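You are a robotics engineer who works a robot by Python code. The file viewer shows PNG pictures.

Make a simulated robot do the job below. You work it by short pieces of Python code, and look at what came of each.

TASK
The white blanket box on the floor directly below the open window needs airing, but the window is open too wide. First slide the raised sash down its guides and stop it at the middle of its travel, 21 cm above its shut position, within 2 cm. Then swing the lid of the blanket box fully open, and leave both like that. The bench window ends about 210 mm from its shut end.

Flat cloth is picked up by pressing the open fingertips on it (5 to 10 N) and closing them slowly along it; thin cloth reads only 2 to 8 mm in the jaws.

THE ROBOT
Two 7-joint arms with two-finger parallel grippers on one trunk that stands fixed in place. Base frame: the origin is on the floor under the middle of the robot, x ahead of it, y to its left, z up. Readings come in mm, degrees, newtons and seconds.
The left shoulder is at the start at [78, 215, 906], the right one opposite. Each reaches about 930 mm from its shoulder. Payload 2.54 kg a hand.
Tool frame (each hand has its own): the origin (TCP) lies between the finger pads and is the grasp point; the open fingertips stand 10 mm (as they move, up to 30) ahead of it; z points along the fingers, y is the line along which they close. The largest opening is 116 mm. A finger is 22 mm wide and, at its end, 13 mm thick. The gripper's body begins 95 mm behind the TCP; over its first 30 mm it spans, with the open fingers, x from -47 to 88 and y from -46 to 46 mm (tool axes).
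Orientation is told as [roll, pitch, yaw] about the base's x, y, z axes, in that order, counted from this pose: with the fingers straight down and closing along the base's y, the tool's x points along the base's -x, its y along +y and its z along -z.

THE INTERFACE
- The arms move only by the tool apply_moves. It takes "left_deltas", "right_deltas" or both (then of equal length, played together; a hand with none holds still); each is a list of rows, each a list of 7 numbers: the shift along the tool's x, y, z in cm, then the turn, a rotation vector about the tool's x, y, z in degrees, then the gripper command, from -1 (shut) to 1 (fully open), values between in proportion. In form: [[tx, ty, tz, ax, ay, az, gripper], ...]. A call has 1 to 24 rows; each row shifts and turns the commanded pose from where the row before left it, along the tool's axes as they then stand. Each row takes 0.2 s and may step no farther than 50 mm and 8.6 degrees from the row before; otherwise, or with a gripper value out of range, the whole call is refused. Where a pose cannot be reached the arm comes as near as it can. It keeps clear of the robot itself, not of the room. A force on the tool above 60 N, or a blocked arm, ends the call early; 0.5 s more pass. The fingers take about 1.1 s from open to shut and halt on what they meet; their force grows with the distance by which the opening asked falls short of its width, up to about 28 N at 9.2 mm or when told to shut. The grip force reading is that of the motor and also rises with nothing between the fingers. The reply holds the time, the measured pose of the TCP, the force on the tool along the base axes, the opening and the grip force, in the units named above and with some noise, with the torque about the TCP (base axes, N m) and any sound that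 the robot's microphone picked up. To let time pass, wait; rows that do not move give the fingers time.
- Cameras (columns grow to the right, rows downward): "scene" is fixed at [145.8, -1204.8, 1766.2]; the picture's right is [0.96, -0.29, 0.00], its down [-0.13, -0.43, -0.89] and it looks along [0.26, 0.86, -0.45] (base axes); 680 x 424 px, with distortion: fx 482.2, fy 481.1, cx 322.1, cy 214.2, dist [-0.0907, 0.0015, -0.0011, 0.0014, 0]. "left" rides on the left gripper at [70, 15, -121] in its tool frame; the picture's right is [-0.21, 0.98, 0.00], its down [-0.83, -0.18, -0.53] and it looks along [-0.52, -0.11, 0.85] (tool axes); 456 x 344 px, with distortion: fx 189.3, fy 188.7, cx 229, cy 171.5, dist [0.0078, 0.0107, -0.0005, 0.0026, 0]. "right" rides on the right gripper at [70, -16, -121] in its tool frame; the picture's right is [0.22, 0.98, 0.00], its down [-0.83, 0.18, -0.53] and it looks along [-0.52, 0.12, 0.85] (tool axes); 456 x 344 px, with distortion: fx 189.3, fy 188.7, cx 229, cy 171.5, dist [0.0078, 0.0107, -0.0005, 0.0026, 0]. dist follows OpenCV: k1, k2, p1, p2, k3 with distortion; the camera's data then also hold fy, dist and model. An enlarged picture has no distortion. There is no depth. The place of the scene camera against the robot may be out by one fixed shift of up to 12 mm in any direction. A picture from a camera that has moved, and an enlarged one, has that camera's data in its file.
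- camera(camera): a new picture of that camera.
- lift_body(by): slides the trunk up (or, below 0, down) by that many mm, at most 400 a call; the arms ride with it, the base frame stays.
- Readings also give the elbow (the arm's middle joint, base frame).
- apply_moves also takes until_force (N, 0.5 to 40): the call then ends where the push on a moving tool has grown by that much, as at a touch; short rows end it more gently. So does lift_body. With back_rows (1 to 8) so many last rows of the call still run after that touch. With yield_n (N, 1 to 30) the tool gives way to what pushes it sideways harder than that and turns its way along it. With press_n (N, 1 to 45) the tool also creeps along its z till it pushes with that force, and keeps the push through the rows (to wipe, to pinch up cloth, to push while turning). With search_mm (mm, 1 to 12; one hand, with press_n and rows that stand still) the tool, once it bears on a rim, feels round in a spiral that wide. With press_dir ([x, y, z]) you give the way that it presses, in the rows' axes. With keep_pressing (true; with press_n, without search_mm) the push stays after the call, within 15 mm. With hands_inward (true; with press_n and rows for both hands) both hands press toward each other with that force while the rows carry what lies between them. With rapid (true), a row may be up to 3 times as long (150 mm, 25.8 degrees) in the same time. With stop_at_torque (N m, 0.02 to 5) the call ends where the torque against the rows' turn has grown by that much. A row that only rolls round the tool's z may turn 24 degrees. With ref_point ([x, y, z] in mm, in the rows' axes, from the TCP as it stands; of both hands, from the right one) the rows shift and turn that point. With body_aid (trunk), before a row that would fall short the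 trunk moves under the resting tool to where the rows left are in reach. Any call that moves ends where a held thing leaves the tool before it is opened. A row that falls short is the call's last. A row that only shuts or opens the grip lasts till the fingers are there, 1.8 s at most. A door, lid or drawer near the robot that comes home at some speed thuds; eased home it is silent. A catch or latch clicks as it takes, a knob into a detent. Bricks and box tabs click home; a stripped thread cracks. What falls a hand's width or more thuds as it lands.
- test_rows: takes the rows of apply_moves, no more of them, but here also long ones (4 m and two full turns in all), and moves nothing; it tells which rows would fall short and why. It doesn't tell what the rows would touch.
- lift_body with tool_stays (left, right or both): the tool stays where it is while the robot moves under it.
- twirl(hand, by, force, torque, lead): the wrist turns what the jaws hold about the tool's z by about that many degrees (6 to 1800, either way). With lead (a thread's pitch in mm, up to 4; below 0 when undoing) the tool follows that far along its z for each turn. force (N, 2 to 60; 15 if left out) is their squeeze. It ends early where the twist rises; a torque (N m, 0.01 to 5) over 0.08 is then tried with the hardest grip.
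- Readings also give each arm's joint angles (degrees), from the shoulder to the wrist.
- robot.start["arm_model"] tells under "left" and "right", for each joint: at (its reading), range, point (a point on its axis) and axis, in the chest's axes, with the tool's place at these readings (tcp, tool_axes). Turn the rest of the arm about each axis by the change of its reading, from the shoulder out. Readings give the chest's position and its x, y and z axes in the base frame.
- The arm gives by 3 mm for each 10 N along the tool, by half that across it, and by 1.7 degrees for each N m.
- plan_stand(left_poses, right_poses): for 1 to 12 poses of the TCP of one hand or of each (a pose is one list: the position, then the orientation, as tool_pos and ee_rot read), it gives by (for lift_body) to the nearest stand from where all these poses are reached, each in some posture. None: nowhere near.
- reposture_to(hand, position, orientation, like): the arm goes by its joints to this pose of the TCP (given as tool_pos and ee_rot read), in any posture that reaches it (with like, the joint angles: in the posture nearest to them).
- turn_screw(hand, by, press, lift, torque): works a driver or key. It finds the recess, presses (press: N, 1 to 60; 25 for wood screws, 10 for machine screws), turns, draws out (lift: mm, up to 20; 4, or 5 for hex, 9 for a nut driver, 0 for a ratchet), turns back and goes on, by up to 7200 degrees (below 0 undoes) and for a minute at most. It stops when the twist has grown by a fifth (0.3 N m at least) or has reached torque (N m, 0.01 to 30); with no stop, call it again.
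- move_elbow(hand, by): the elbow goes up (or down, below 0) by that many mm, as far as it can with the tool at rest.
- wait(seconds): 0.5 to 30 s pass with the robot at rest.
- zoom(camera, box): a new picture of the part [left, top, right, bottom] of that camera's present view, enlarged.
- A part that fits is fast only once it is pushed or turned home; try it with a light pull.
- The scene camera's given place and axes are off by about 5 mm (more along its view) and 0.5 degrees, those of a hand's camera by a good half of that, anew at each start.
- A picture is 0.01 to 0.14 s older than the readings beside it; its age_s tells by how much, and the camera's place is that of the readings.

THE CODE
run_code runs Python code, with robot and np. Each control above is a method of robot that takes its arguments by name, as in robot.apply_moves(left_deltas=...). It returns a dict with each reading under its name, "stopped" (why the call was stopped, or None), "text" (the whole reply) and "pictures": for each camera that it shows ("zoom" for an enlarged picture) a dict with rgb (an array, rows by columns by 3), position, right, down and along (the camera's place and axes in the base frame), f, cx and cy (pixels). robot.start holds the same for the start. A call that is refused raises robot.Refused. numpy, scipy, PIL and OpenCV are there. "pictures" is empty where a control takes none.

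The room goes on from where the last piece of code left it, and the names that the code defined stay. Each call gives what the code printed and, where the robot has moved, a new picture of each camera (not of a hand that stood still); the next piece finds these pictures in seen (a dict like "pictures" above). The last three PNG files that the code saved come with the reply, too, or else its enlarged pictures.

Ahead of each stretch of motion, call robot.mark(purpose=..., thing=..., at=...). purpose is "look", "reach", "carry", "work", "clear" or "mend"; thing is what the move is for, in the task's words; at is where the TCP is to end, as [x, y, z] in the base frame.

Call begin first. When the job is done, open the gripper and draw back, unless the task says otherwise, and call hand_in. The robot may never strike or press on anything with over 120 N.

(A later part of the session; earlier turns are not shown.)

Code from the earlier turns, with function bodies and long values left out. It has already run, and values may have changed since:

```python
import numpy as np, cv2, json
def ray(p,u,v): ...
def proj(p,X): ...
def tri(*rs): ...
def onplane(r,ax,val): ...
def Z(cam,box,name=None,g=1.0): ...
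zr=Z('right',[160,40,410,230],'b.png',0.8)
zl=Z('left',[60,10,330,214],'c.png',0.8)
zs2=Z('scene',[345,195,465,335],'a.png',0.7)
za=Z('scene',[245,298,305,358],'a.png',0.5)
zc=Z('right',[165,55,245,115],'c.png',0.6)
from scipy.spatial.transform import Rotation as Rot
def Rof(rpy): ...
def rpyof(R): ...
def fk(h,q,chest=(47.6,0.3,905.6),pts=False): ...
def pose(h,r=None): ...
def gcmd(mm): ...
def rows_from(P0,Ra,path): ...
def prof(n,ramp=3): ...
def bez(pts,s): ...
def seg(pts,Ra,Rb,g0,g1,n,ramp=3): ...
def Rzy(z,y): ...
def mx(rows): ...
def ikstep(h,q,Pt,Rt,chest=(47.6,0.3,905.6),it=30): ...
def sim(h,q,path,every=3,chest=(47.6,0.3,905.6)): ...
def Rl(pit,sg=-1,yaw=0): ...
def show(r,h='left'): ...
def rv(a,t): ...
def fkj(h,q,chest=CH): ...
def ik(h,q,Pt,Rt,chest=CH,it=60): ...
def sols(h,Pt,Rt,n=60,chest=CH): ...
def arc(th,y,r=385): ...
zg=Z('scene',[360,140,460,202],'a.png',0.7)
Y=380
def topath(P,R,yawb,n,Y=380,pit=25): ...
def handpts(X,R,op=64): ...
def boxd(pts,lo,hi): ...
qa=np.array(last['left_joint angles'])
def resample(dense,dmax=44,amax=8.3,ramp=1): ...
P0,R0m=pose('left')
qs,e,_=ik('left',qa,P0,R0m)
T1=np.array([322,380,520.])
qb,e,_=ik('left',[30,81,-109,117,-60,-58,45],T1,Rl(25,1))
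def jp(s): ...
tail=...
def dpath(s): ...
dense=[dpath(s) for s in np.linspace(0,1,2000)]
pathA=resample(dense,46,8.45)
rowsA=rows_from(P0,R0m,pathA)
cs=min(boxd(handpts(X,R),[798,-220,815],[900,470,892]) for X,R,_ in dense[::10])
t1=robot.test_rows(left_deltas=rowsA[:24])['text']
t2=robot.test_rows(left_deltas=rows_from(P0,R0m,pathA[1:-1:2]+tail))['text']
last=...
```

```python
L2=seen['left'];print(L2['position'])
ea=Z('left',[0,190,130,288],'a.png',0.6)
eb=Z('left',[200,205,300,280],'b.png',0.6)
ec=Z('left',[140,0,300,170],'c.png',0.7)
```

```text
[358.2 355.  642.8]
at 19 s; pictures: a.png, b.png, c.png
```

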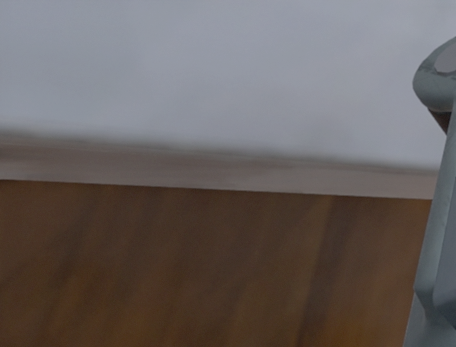

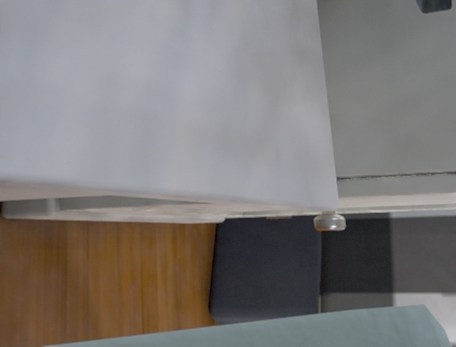

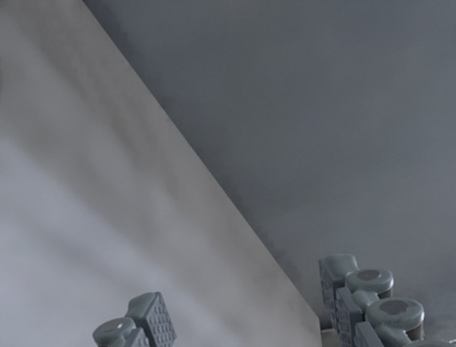

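```python
print('front right',tri(ray(eb,337,207),ray(zc,84,90),ray(zl,24,126.5)))
print('back right',tri(ray(ec,319,318),ray(zr,27,221),ray(zl,107,267)))
for z in (436,441,446):
  print(z,'edge',onplane(ray(ea,0,134),2,z),onplane(ray(ea,430,169),2,z),'back',onplane(ray(ec,82,0),2,z),onplane(ray(ec,300,292),2,z))
print('foot',onplane(ray(ea,0,180),2,0),onplane(ray(ea,430,199),2,0),onplane(ray(eb,2,201),2,0))
Pq,Rq,_=pathA[23]
Rk=Rl(25,1);Y=360
T2=np.array([330,Y,474.])
pathB=seg([Pq,[380,320,560],[320,Y,540],T2],Rq,Rk,gcmd(64),gcmd(64),10,2)
rowsB=rows_from(Pq,Rq,pathB);print(mx(rowsB),[round(boxd(handpts(X,R),[378,-400,0],[780,500,443])) for X,R,_ in pathB])
tail=[([390,Y,444],Rk,0)]+[(arc(t,Y)+[10,0,25],Rl(25+t*.15,1),0) for t in (15,30,45,60,75,95)]
print(robot.test_rows(left_deltas=rows_from(Pq,Rq,pathB+tail))['text'])
```

```text
front right (array([ 381.1, -400.1,  433.4]), [2.8, 4.4, 6.9])
back right (array([ 780.3, -400.5,  437.9]), [3.7, 6.6, 9.0])
436 edge [381.8 307.1 436. ] [382.1 212.3 436. ] back [786.4 255.7 436. ] [ 785.4 -281.5  436. ]
441 edge [381.2 308.2 441. ] [381.5 215.8 441. ] back [776.  258.1 441. ] [ 775.  -266.1  441. ]
446 edge [380.6 309.4 446. ] [380.9 219.2 446. ] back [765.7 260.5 446. ] [ 764.7 -250.7  446. ]
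foot [404.9 197.2   0. ] [405.3 -94.7   0. ] [ 409.4 -534.6    0. ]
(np.float64(2.89243180590047), np.float64(4.538568021025917)) [80, 74, 67, 61, 52, 45, 42, 41, 39, 39]
every row is in reach
at 19 s; pictures: scene
```

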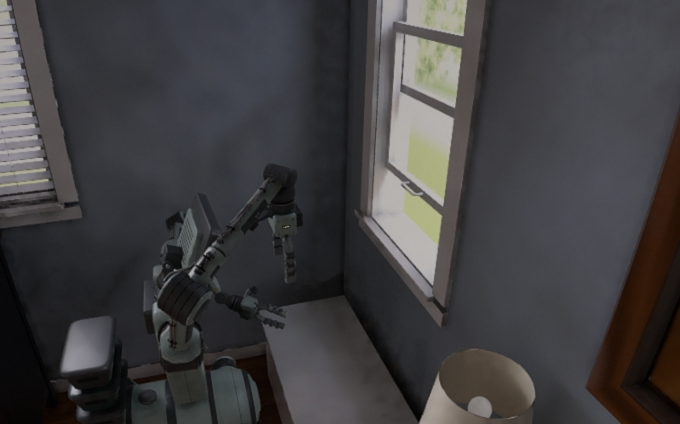

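```python
T2=np.array([335,Y,460.])
pathB=seg([Pq,[380,320,560],[320,Y,530],T2],Rq,Rk,gcmd(64),gcmd(64),9,2)
robot.mark(purpose='reach',thing='lid of the blanket box',at=T2.tolist())
last=robot.apply_moves(left_deltas=rows_from(Pq,Rq,pathB));show(last)
fa=Z('left',[100,50,320,215],'a.png',0.7)
fb=Z('scene',[215,290,295,350],'b.png',0.55)
```

```text
stopped None
time: 21.2
left_tool_pos: [335.2, 356.3, 460.4]
left_ee_rot: [64.8, -0.4, -90.2]
left_force: [0.8, -0.7, -0.5]
left_ft_torque: [0.05, 0.04, 0.01]
left_opening: 63.6
left_gripper_force: 0.0
left_joint angles: [36.9, 80.0, -122.2, 120.8, -66.4, -69.9, 48.2]
left_elbow: [115.7, 555.8, 838.0]
left joints allow a turn about the tool's z of: [220.0, -120.0]
trunk travel left (down, up): [-143.0, 146.0]
chest position: [47.4, -0.1, 905.4]
chest axes: [[1.0, 0.0, 0.0001], [0.0, 1.0, 0.0], [-0.0001, 0.0, 1.0]]
at 21 s; pictures: scene, left, a.png, b.png
```

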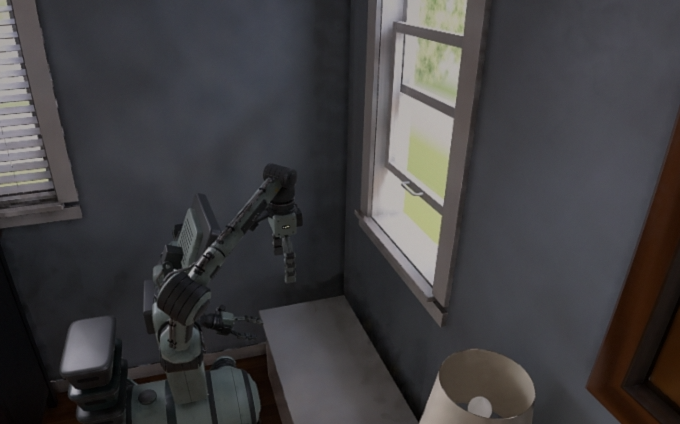

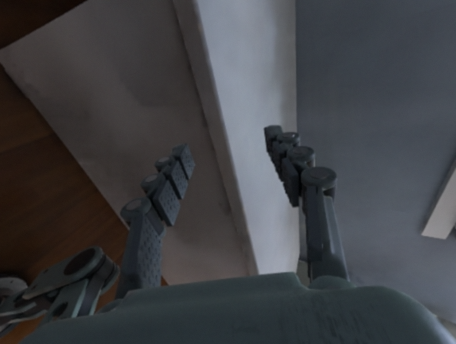

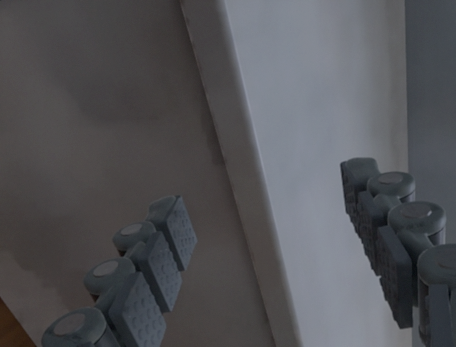

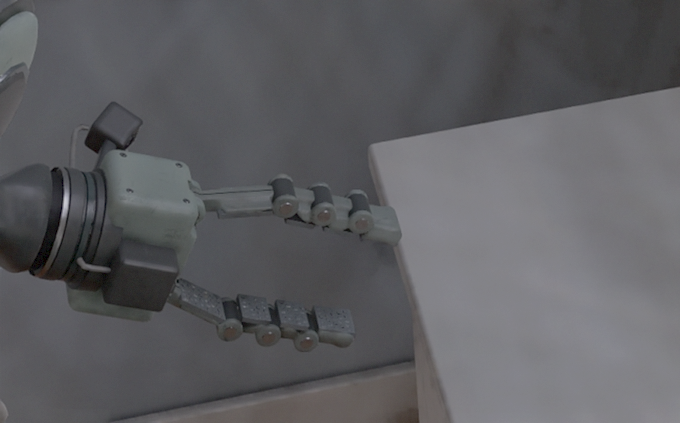

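```python
P,R=pose('left')
print('lip bottom',onplane(ray(fa,180,0),0,380),onplane(ray(fa,276,345),0,380))
print('lip top',onplane(ray(fa,222,0),0,381),onplane(ray(fa,301,345),0,381))
print('back',onplane(ray(fa,405,0),0,780))
L3=seen['left'];print('foot',onplane(ray(L3,2,66),2,0),onplane(ray(L3,120,217),2,0))
for n,a,b in (('low near',(356,331),(197,240)),('low far',(350,309),(181,196))):
    X,e=tri(ray(fb,*a),ray(fa,*b));print(n,X,e,R.T@(X-P))
for uv in ((181,196),(197,240)):
    o,d=ray(fa,*uv);o=R.T@(o-P);d=R.T@d;print(onplane((o,d),1,-32))
```

```text
lip bottom [380.  436.7 420.3] [380.  248.2 419. ]
lip top [381.  433.1 437.8] [381.  251.5 436.4]
back [780.  397.8 437.7]
foot [416.3 485.1   0. ] [418.5  96.5   0. ]
low near [339.  351.3 420.7] [3.1, 3.1] [ -4.7 -34.3  20.4]
low far [338.9 371.9 420.8] [3.1, 3.1] [ 15.9 -34.2  20.1]
[ 16.7 -32.   22.6]
[ -3.9 -32.   22.4]
at 21 s; pictures: none, as the robot has not moved
```

```python
def tcp_from_tip(tip,Rr,op=64,tz=22): return np.array(tip,float)-Rr@np.array([0,-op/2,tz])
P,R=pose('left');Y=357
H=np.array([780,0,420.])
def lidpose(th,d,ph,op=64):
    Rr=Rl(ph,1)
    if th>=ph: tip=arc(th,Y,400-d)
    else: tip=arc(th,Y,400)+Rr[:,2]*d
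    return (tcp_from_tip(tip,Rr,op),Rr,gcmd(op))
def lp(th): return lidpose(th,21+np.clip((th-8)/62,0,1)*10,25-np.clip((th-5)/70,0,1)*17)
K=tcp_from_tip([399,Y,405],Rk)
pathC=seg([P,[360,Y,447],K],R,Rk,gcmd(64),gcmd(64),6,2)
t=robot.test_rows(left_deltas=rows_from(P,R,pathC+[lp(t) for t in range(0,101,10)]))['text'];print(t)
if 'every row' in t:
    robot.mark(purpose='reach',thing='lid of the blanket box',at=K.tolist())
    last=robot.apply_moves(left_deltas=rows_from(P,R,pathC));show(last)
    fa=Z('left',[120,80,320,230],'a.png',0.7)
    fb=Z('scene',[225,290,305,350],'b.png',0.55)
```

```text
every row is in reach
stopped None
time: 22.8
left_tool_pos: [389.6, 358.3, 442.6]
left_ee_rot: [64.5, 0.2, -90.1]
left_force: [-5.3, 1.3, 1.8]
left_ft_torque: [0.05, 0.16, 0.02]
left_opening: 64.0
left_gripper_force: 1.0
left_joint angles: [39.9, 76.2, -117.6, 115.6, -60.0, -64.0, 47.0]
left_elbow: [133.8, 553.4, 820.0]
left joints allow a turn about the tool's z of: [220.0, -120.0]
trunk travel left (down, up): [-143.0, 146.0]
chest position: [47.4, -0.1, 905.4]
chest axes: [[1.0, 0.0, 0.0001], [0.0, 1.0, 0.0], [-0.0001, 0.0, 1.0]]
at 23 s; pictures: scene, left, a.png, b.png
```

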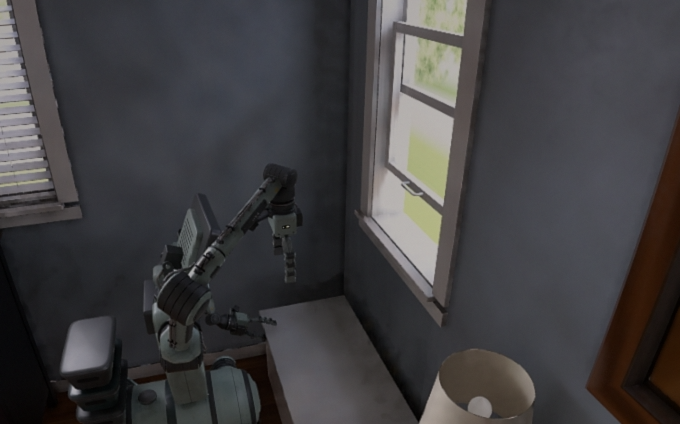

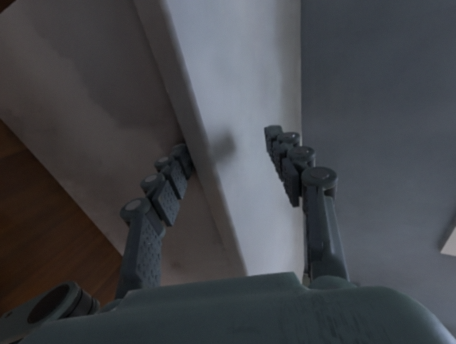

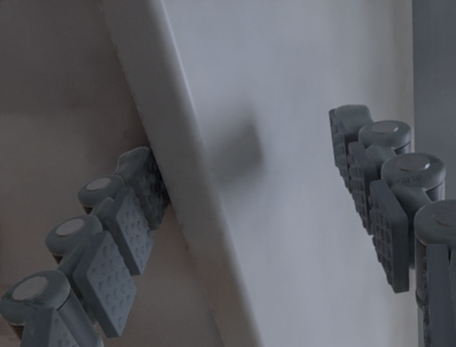

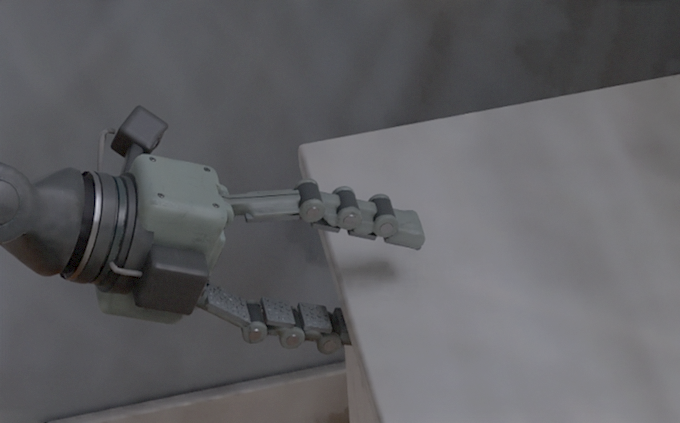

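```python
def lp(th): return lidpose(th,18.5+np.clip((th-3)/25,0,1)*10+np.clip((th-28)/42,0,1)*4,25-np.clip((th-5)/70,0,1)*17)
ths=[0,1.2,3,5.5,8.5,12,15.5,18.5,20.5,22]
pathD=[lp(t) for t in ths]
robot.mark(purpose='work',thing='lid of the blanket box',at=pathD[-1][0].tolist())
last=robot.apply_moves(left_deltas=rows_from(K,Rk,pathD));show(last);print(pathD[-1][0])
fa=Z('left',[120,80,320,230],'a.png',0.7)
fb=Z('scene',[220,240,360,330],'b.png',0.55)
```

```text
stopped None
time: 25.2
left_tool_pos: [419.6, 359.8, 591.8]
left_ee_rot: [67.8, -0.1, -90.0]
left_force: [-9.5, -1.9, -11.4]
left_ft_torque: [0.06, 0.41, -0.03]
left_opening: 66.9
left_gripper_force: 7.8
left_joint angles: [46.6, 96.0, -107.1, 136.4, -51.2, -52.5, 34.9]
left_elbow: [60.3, 564.8, 917.3]
left joints allow a turn about the tool's z of: [200.0, -140.0]
trunk travel left (down, up): [-143.0, 146.0]
chest position: [47.7, 0.3, 905.4]
chest axes: [[1.0, 0.0, -0.0004], [0.0, 1.0, -0.0007], [0.0004, 0.0007, 1.0]]
[424.2 357.  597.8]
at 25 s; pictures: scene, left, a.png, b.png
```

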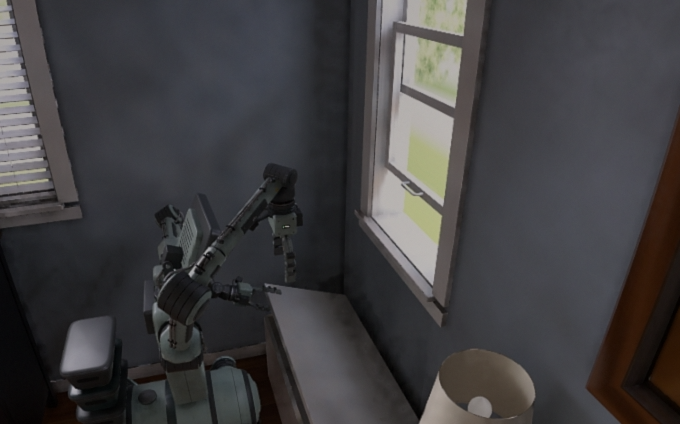

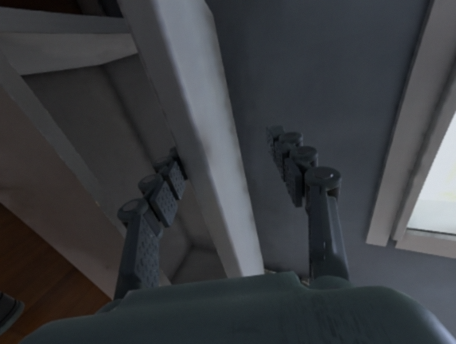

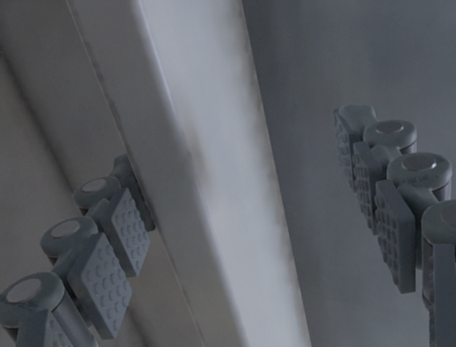

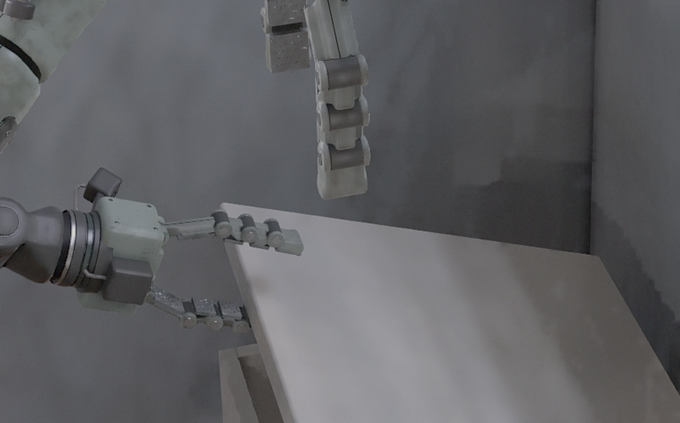

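```python
yy=500
A0=onplane(ray(za,233,90),1,yy);B0=onplane(ray(zs2,156,300),1,yy)
A1=onplane(ray(fb,222,202),1,yy);B1=onplane(ray(fb,597,256),1,yy)
print(A0,B0,A1,B1)
def hinge(A0,B0,A1,B1):
    c=lambda X:complex(X[0],X[2])
    r=(c(A1)-c(B1))/(c(A0)-c(B0));r/=abs(r)
    m0=(c(A0)+c(B0))/2;m1=(c(A1)+c(B1))/2
    return -np.degrees(np.angle(r)),(m1-r*m0)/(1-r)
print(hinge(A0,B0,A1,B1))
print('body corner',onplane(ray(fb,219,350),1,yy))
```

```text
[374.7 500.  437.2] [770.3 500.  438.3] [405.3 500.  578.1] [774.6 500.  438.6]
(np.float64(20.863111445182547), (773.0531796897831+425.5934393399636j))
body corner [393.2 500.  410.2]
at 25 s; pictures: none, as the robot has not moved
```

```python
ths=22+(78-22)*prof(19,3)
pathE=[lp(t) for t in ths]
rows=rows_from(*pathD[-1][:2],pathE);print(mx(rows))
t=robot.test_rows(left_deltas=rows+rows_from(*pathE[-1][:2],[lp(88),lp(98)]))['text'];print(t)
if 'every row' in t:
    robot.mark(purpose='work',thing='lid of the blanket box',at=pathE[-1][0].tolist())
    last=robot.apply_moves(left_deltas=rows);show(last);print(pathE[-1][0])
    fa=Z('left',[120,80,320,230],'a.png',0.7)
    fb=Z('scene',[290,195,430,305],'b.png',0.55)
```

```text
(np.float64(2.169418261907421), np.float64(0.827826086956528))
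every row is in reach
stopped None
time: 29.6
left_tool_pos: [685.4, 358.4, 813.1]
left_ee_rot: [82.0, 0.1, -90.1]
left_force: [-1.8, 0.5, -2.1]
left_ft_torque: [0.02, 0.14, 0.02]
left_opening: 64.4
left_gripper_force: 1.4
left_joint angles: [73.5, 76.8, -81.3, 114.9, -0.1, -38.0, -2.0]
left_elbow: [173.9, 550.7, 878.4]
left joints allow a turn about the tool's z of: [200.0, -310.0]
trunk travel left (down, up): [-143.0, 146.0]
chest position: [47.5, -0.0, 904.9]
chest axes: [[1.0, 0.0, 0.0001], [0.0, 1.0, -0.0001], [-0.0001, 0.0001, 1.0]]
[686.3 357.  814.2]
at 30 s; pictures: scene, left, a.png, b.png
```

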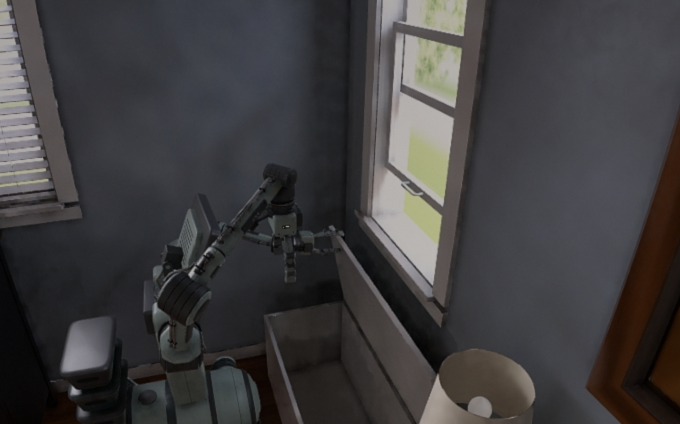

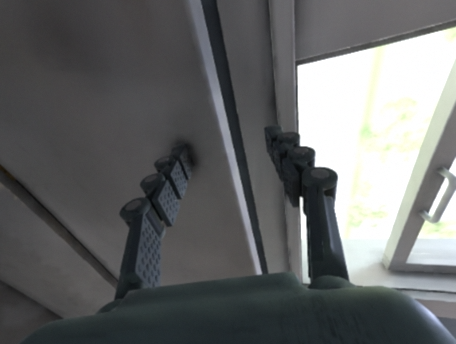

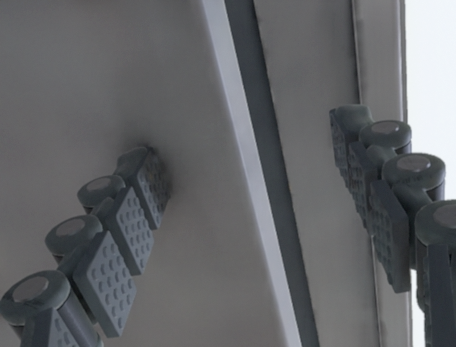

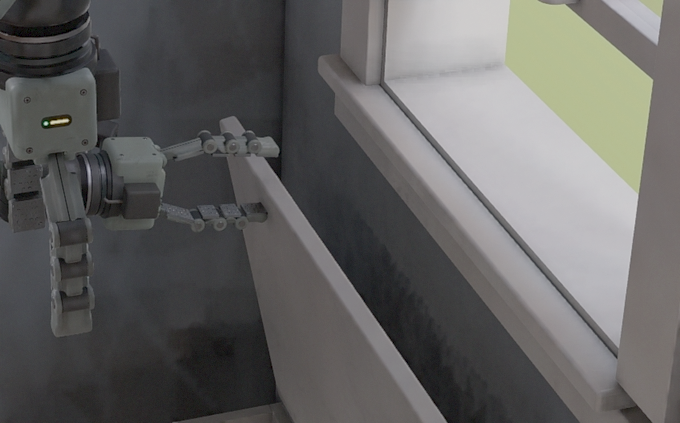

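```python
def line2(p,uv):
    o,d=ray(p,*uv);return o[[0,2]],d[[0,2]]
def isect(a,b):
    t=np.linalg.solve(np.column_stack([a[1],-b[1]]),b[0]-a[0]);return a[0]+a[1]*t[0]
P,R=pose('left');L4=seen['left']
print('tips',P+R@[0,-32,22],P+R@[0,32,22])
for uv in ((201,0),(287,345)): print('near corner',isect(line2(fa,uv),line2(fb,(220,121))),isect(line2(fa,uv),line2(fb,(424,422))))
for uv in ((224,0),(301,345)): print('far corner',isect(line2(fa,uv),line2(fb,(235,116))),isect(line2(fa,uv),line2(fb,(446,422))))
print('apron bottom',onplane(ray(fa,254,0),0,824),onplane(ray(fa,319,345),0,824))
print('stool bottom',onplane(ray(fa,353,0),0,800),'top',onplane(ray(fa,402,0),0,800))
print('hinge gap',onplane(ray(L4,3,172),0,775),onplane(ray(L4,112,280),0,775))
```

```text
tips [702.7 358.4 778.3] [711.6 358.3 841.7]
near corner [691.5 813.4] [693.3 812.9]
near corner [692.  812.7] [693.8 812.2]
far corner [709.6 815.6] [709.3 815.7]
far corner [710.2 814.7] [709.9 814.8]
apron bottom [824.  400.3 806.9] [824.  117.3 805.1]
stool bottom [800.  393.4 857.7] top [800.  388.9 880. ]
hinge gap [775.  342.8 415.2] [775.    1.6 405.8]
at 30 s; pictures: none, as the robot has not moved
```

```python
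def lq(th):
    s=np.clip((th-78)/6.5,0,1)
    d=32.5+(66-32.5)*s;De=70+9*s
    return lidpose(th,d,th-De)
ths=78+12*prof(9,2)
pathF=[lq(t) for t in ths]
rows=rows_from(*pathE[-1][:2],pathF);print(mx(rows))
for t in (90,95):
    X,Rr,_=lq(t);print(t,X+Rr@[0,32,22],X+Rr@[0,54,-5],X+Rr@[0,54,-28])
robot.mark(purpose='work',thing='lid of the blanket box',at=pathF[-1][0].tolist())
last=robot.apply_moves(left_deltas=rows);show(last);print(pathF[-1][0])
fa=Z('left',[120,80,320,230],'a.png',0.7)
fb=Z('scene',[310,205,400,275],'b.png',0.55)
```

```text
(np.float64(1.2813509595580568), np.float64(1.6216216216216275))
90 [792.2 357.  816.8] [769.9 357.  843.6] [747.3 357.  848. ]
95 [826.8 357.  814.2] [806.9 357.  842.8] [784.8 357.  849.2]
stopped None
time: 31.8
left_tool_pos: [764.5, 358.9, 791.5]
left_ee_rot: [79.2, 0.0, -90.2]
left_force: [1.4, 0.2, 2.9]
left_ft_torque: [0.0, 0.01, -0.06]
left_opening: 64.8
left_gripper_force: 1.2
left_joint angles: [76.1, 65.3, -83.3, 97.9, 5.6, -32.5, -7.5]
left_elbow: [238.1, 523.7, 867.5]
left joints allow a turn about the tool's z of: [210.0, -320.0]
trunk travel left (down, up): [-143.0, 146.0]
chest position: [47.8, -0.5, 905.3]
chest axes: [[1.0, 0.0, 0.0003], [0.0, 1.0, 0.0002], [-0.0003, -0.0002, 1.0]]
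[764.5 357.  789.6]
at 32 s; pictures: scene, left, a.png, b.png
```

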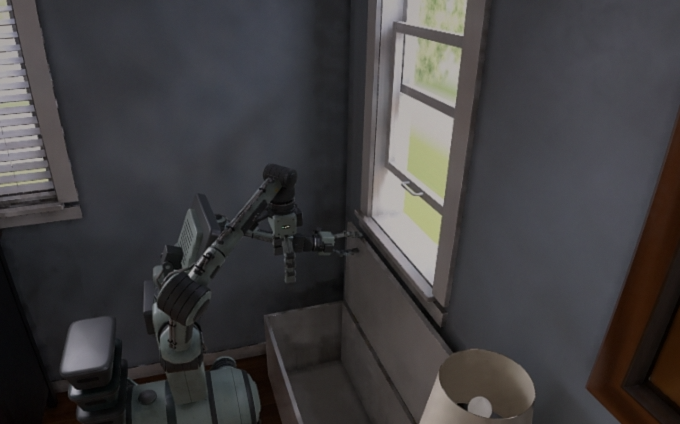

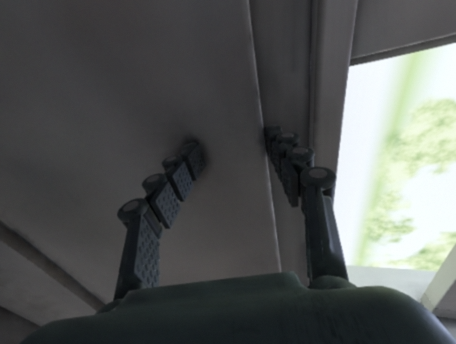

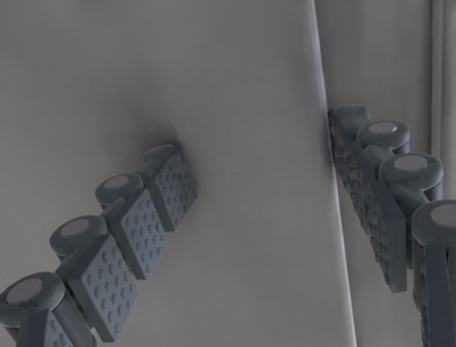

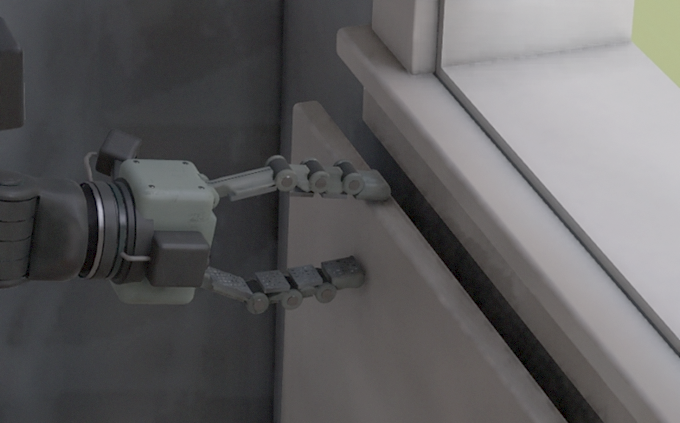

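```python
def lq2(th): return lidpose(th,66+min(1,(th-90)/1.5)*1.5,11+(th-90)*0.6)
pathG=[lq2(t) for t in np.arange(90.5,98.1,0.5)]
rows=rows_from(*pathF[-1][:2],pathG)
robot.mark(purpose='work',thing='lid of the blanket box',at=lq2(95)[0].tolist())
last=robot.apply_moves(left_deltas=rows,until_force=7);show(last)
P,R=pose('left');print('tips',P+R@[0,-32,22],P+R@[0,32,22])
fa=Z('left',[120,80,320,230],'a.png',0.7)
fb=Z('scene',[310,205,400,275],'b.png',0.55)
```

```text
stopped stopped in row 9 (left hand): the force on the tool changed by as much as was asked; the commanded pose now lies on the row's line, as far along as the tool got
time: 34.2
left_tool_pos: [788.0, 358.2, 790.4]
left_ee_rot: [76.9, 0.0, -90.1]
left_force: [-1.8, 0.3, 2.5]
left_ft_torque: [0.03, -0.03, 0.05]
left_opening: 64.4
left_gripper_force: 1.2
left_joint angles: [79.2, 62.0, -85.3, 92.7, 12.4, -31.4, -12.9]
left_elbow: [257.9, 515.1, 873.4]
left joints allow a turn about the tool's z of: [210.0, -320.0]
trunk travel left (down, up): [-141.0, 148.0]
chest position: [47.7, -0.5, 905.4]
chest axes: [[1.0, 0.0, 0.0005], [0.0, 1.0, 0.0001], [-0.0005, -0.0001, 1.0]]
stopped in row 9 (left hand): the force on the tool changed by as much as was asked; the commanded pose now lies on the row's line, as far along as the tool got
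tips [802.2 358.2 754.2] [816.7 358.1 816.6]
at 34 s; pictures: scene, left, a.png, b.png
```

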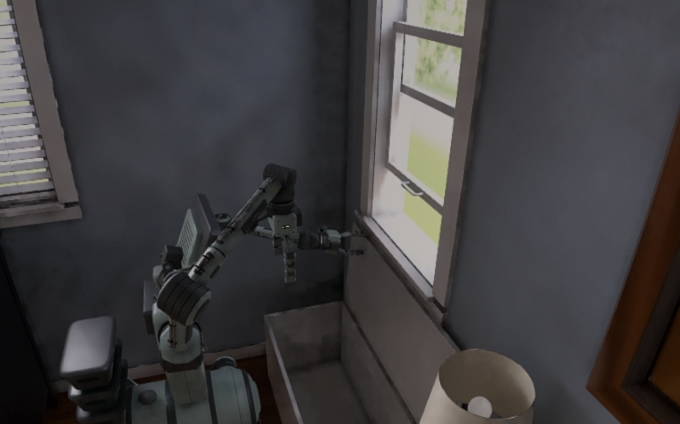

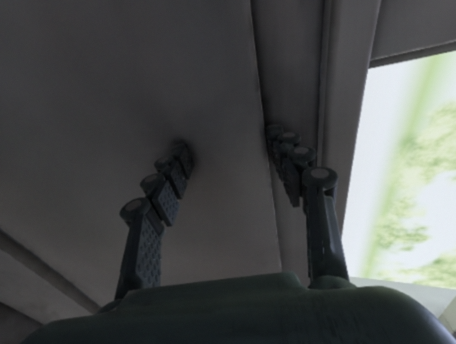

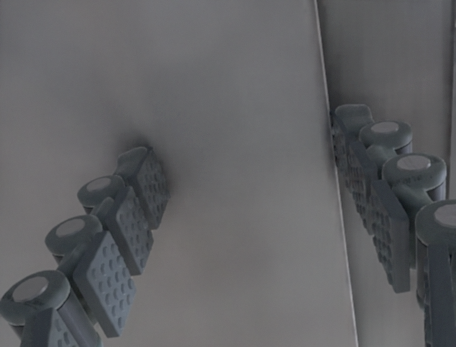

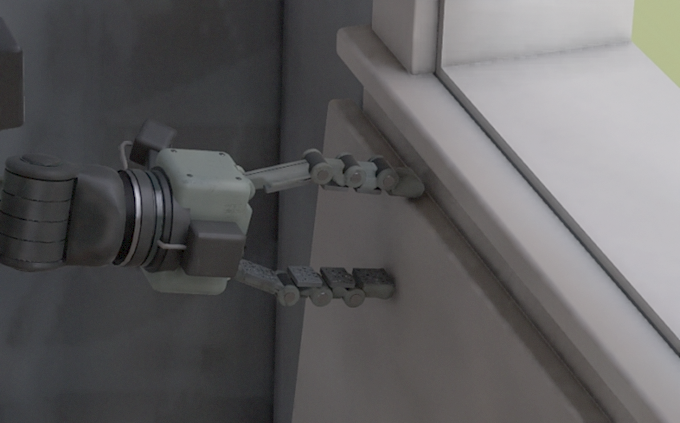

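```python
P,R=pose('left')
U=P+[-1.5,0,6.5];E=np.array([640,358,825.])
path=[(U,R,gcmd(64)),(U+[-6,0,2],R,gcmd(64))]
for s in prof(8,2):
    X=bez([U+[-6,0,2],U+[-70,0,6],E],s)
    path.append((X,R,gcmd(64+52*np.clip((750-X[0])/100,0,1))))
robot.mark(purpose='clear',thing='lid of the blanket box',at=E.tolist())
last=robot.apply_moves(left_deltas=rows_from(P,R,path));show(last)
fb2=Z('scene',[310,205,400,275],'a.png',0.55)
fc=Z('scene',[400,280,490,360],'b.png',0.55)
zg=Z('scene',[360,140,460,202],'c.png',0.7)
```

```text
stopped None
time: 36.6
left_tool_pos: [639.0, 358.0, 823.0]
left_ee_rot: [76.3, 0.2, -89.9]
left_force: [0.4, 0.0, -0.2]
left_ft_torque: [0.0, 0.02, -0.02]
left_opening: 115.7
left_gripper_force: 0.1
left_joint angles: [77.4, 83.5, -81.7, 123.5, 14.2, -41.1, -11.9]
left_elbow: [136.5, 559.5, 895.3]
left joints allow a turn about the tool's z of: [160.0, -190.0]
trunk travel left (down, up): [-141.0, 148.0]
chest position: [48.0, -0.4, 905.4]
chest axes: [[1.0, 0.0, -0.0001], [0.0, 1.0, 0.0], [0.0001, 0.0, 1.0]]
at 37 s; pictures: scene, left, a.png, b.png, c.png
```

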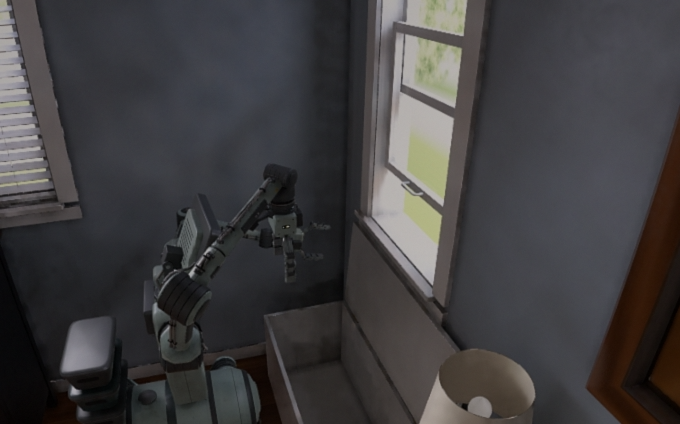

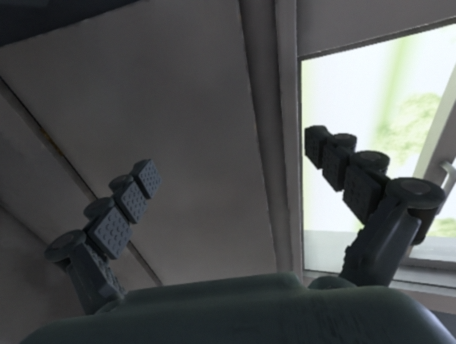

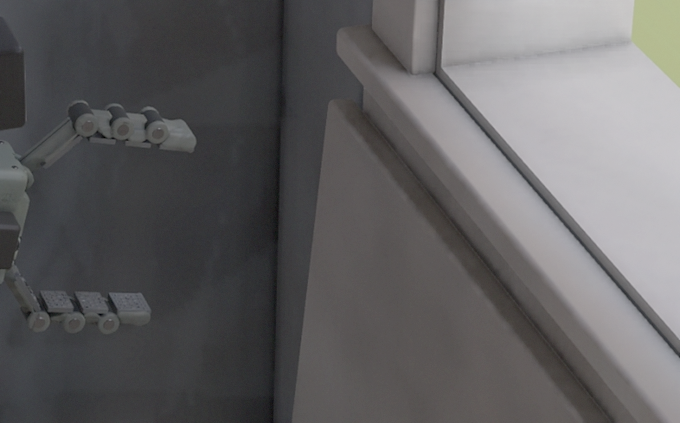

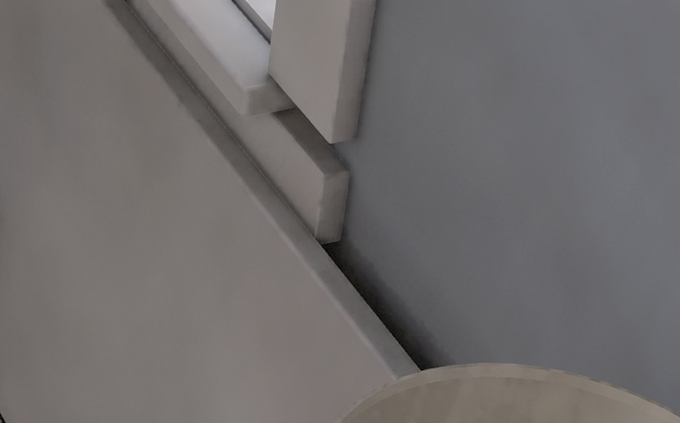

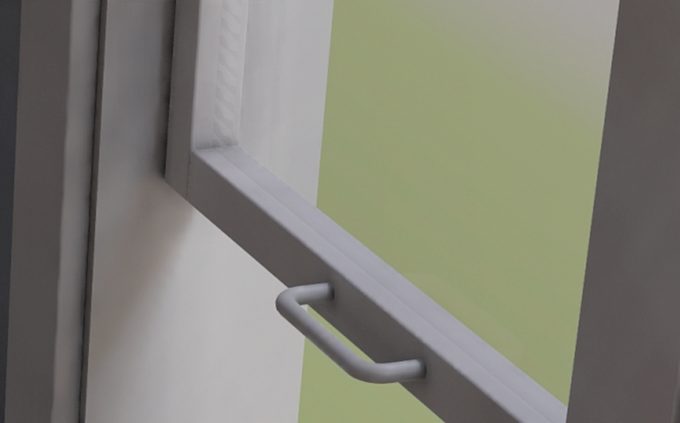

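Request:
hand_in()

```text
Handed in.
```

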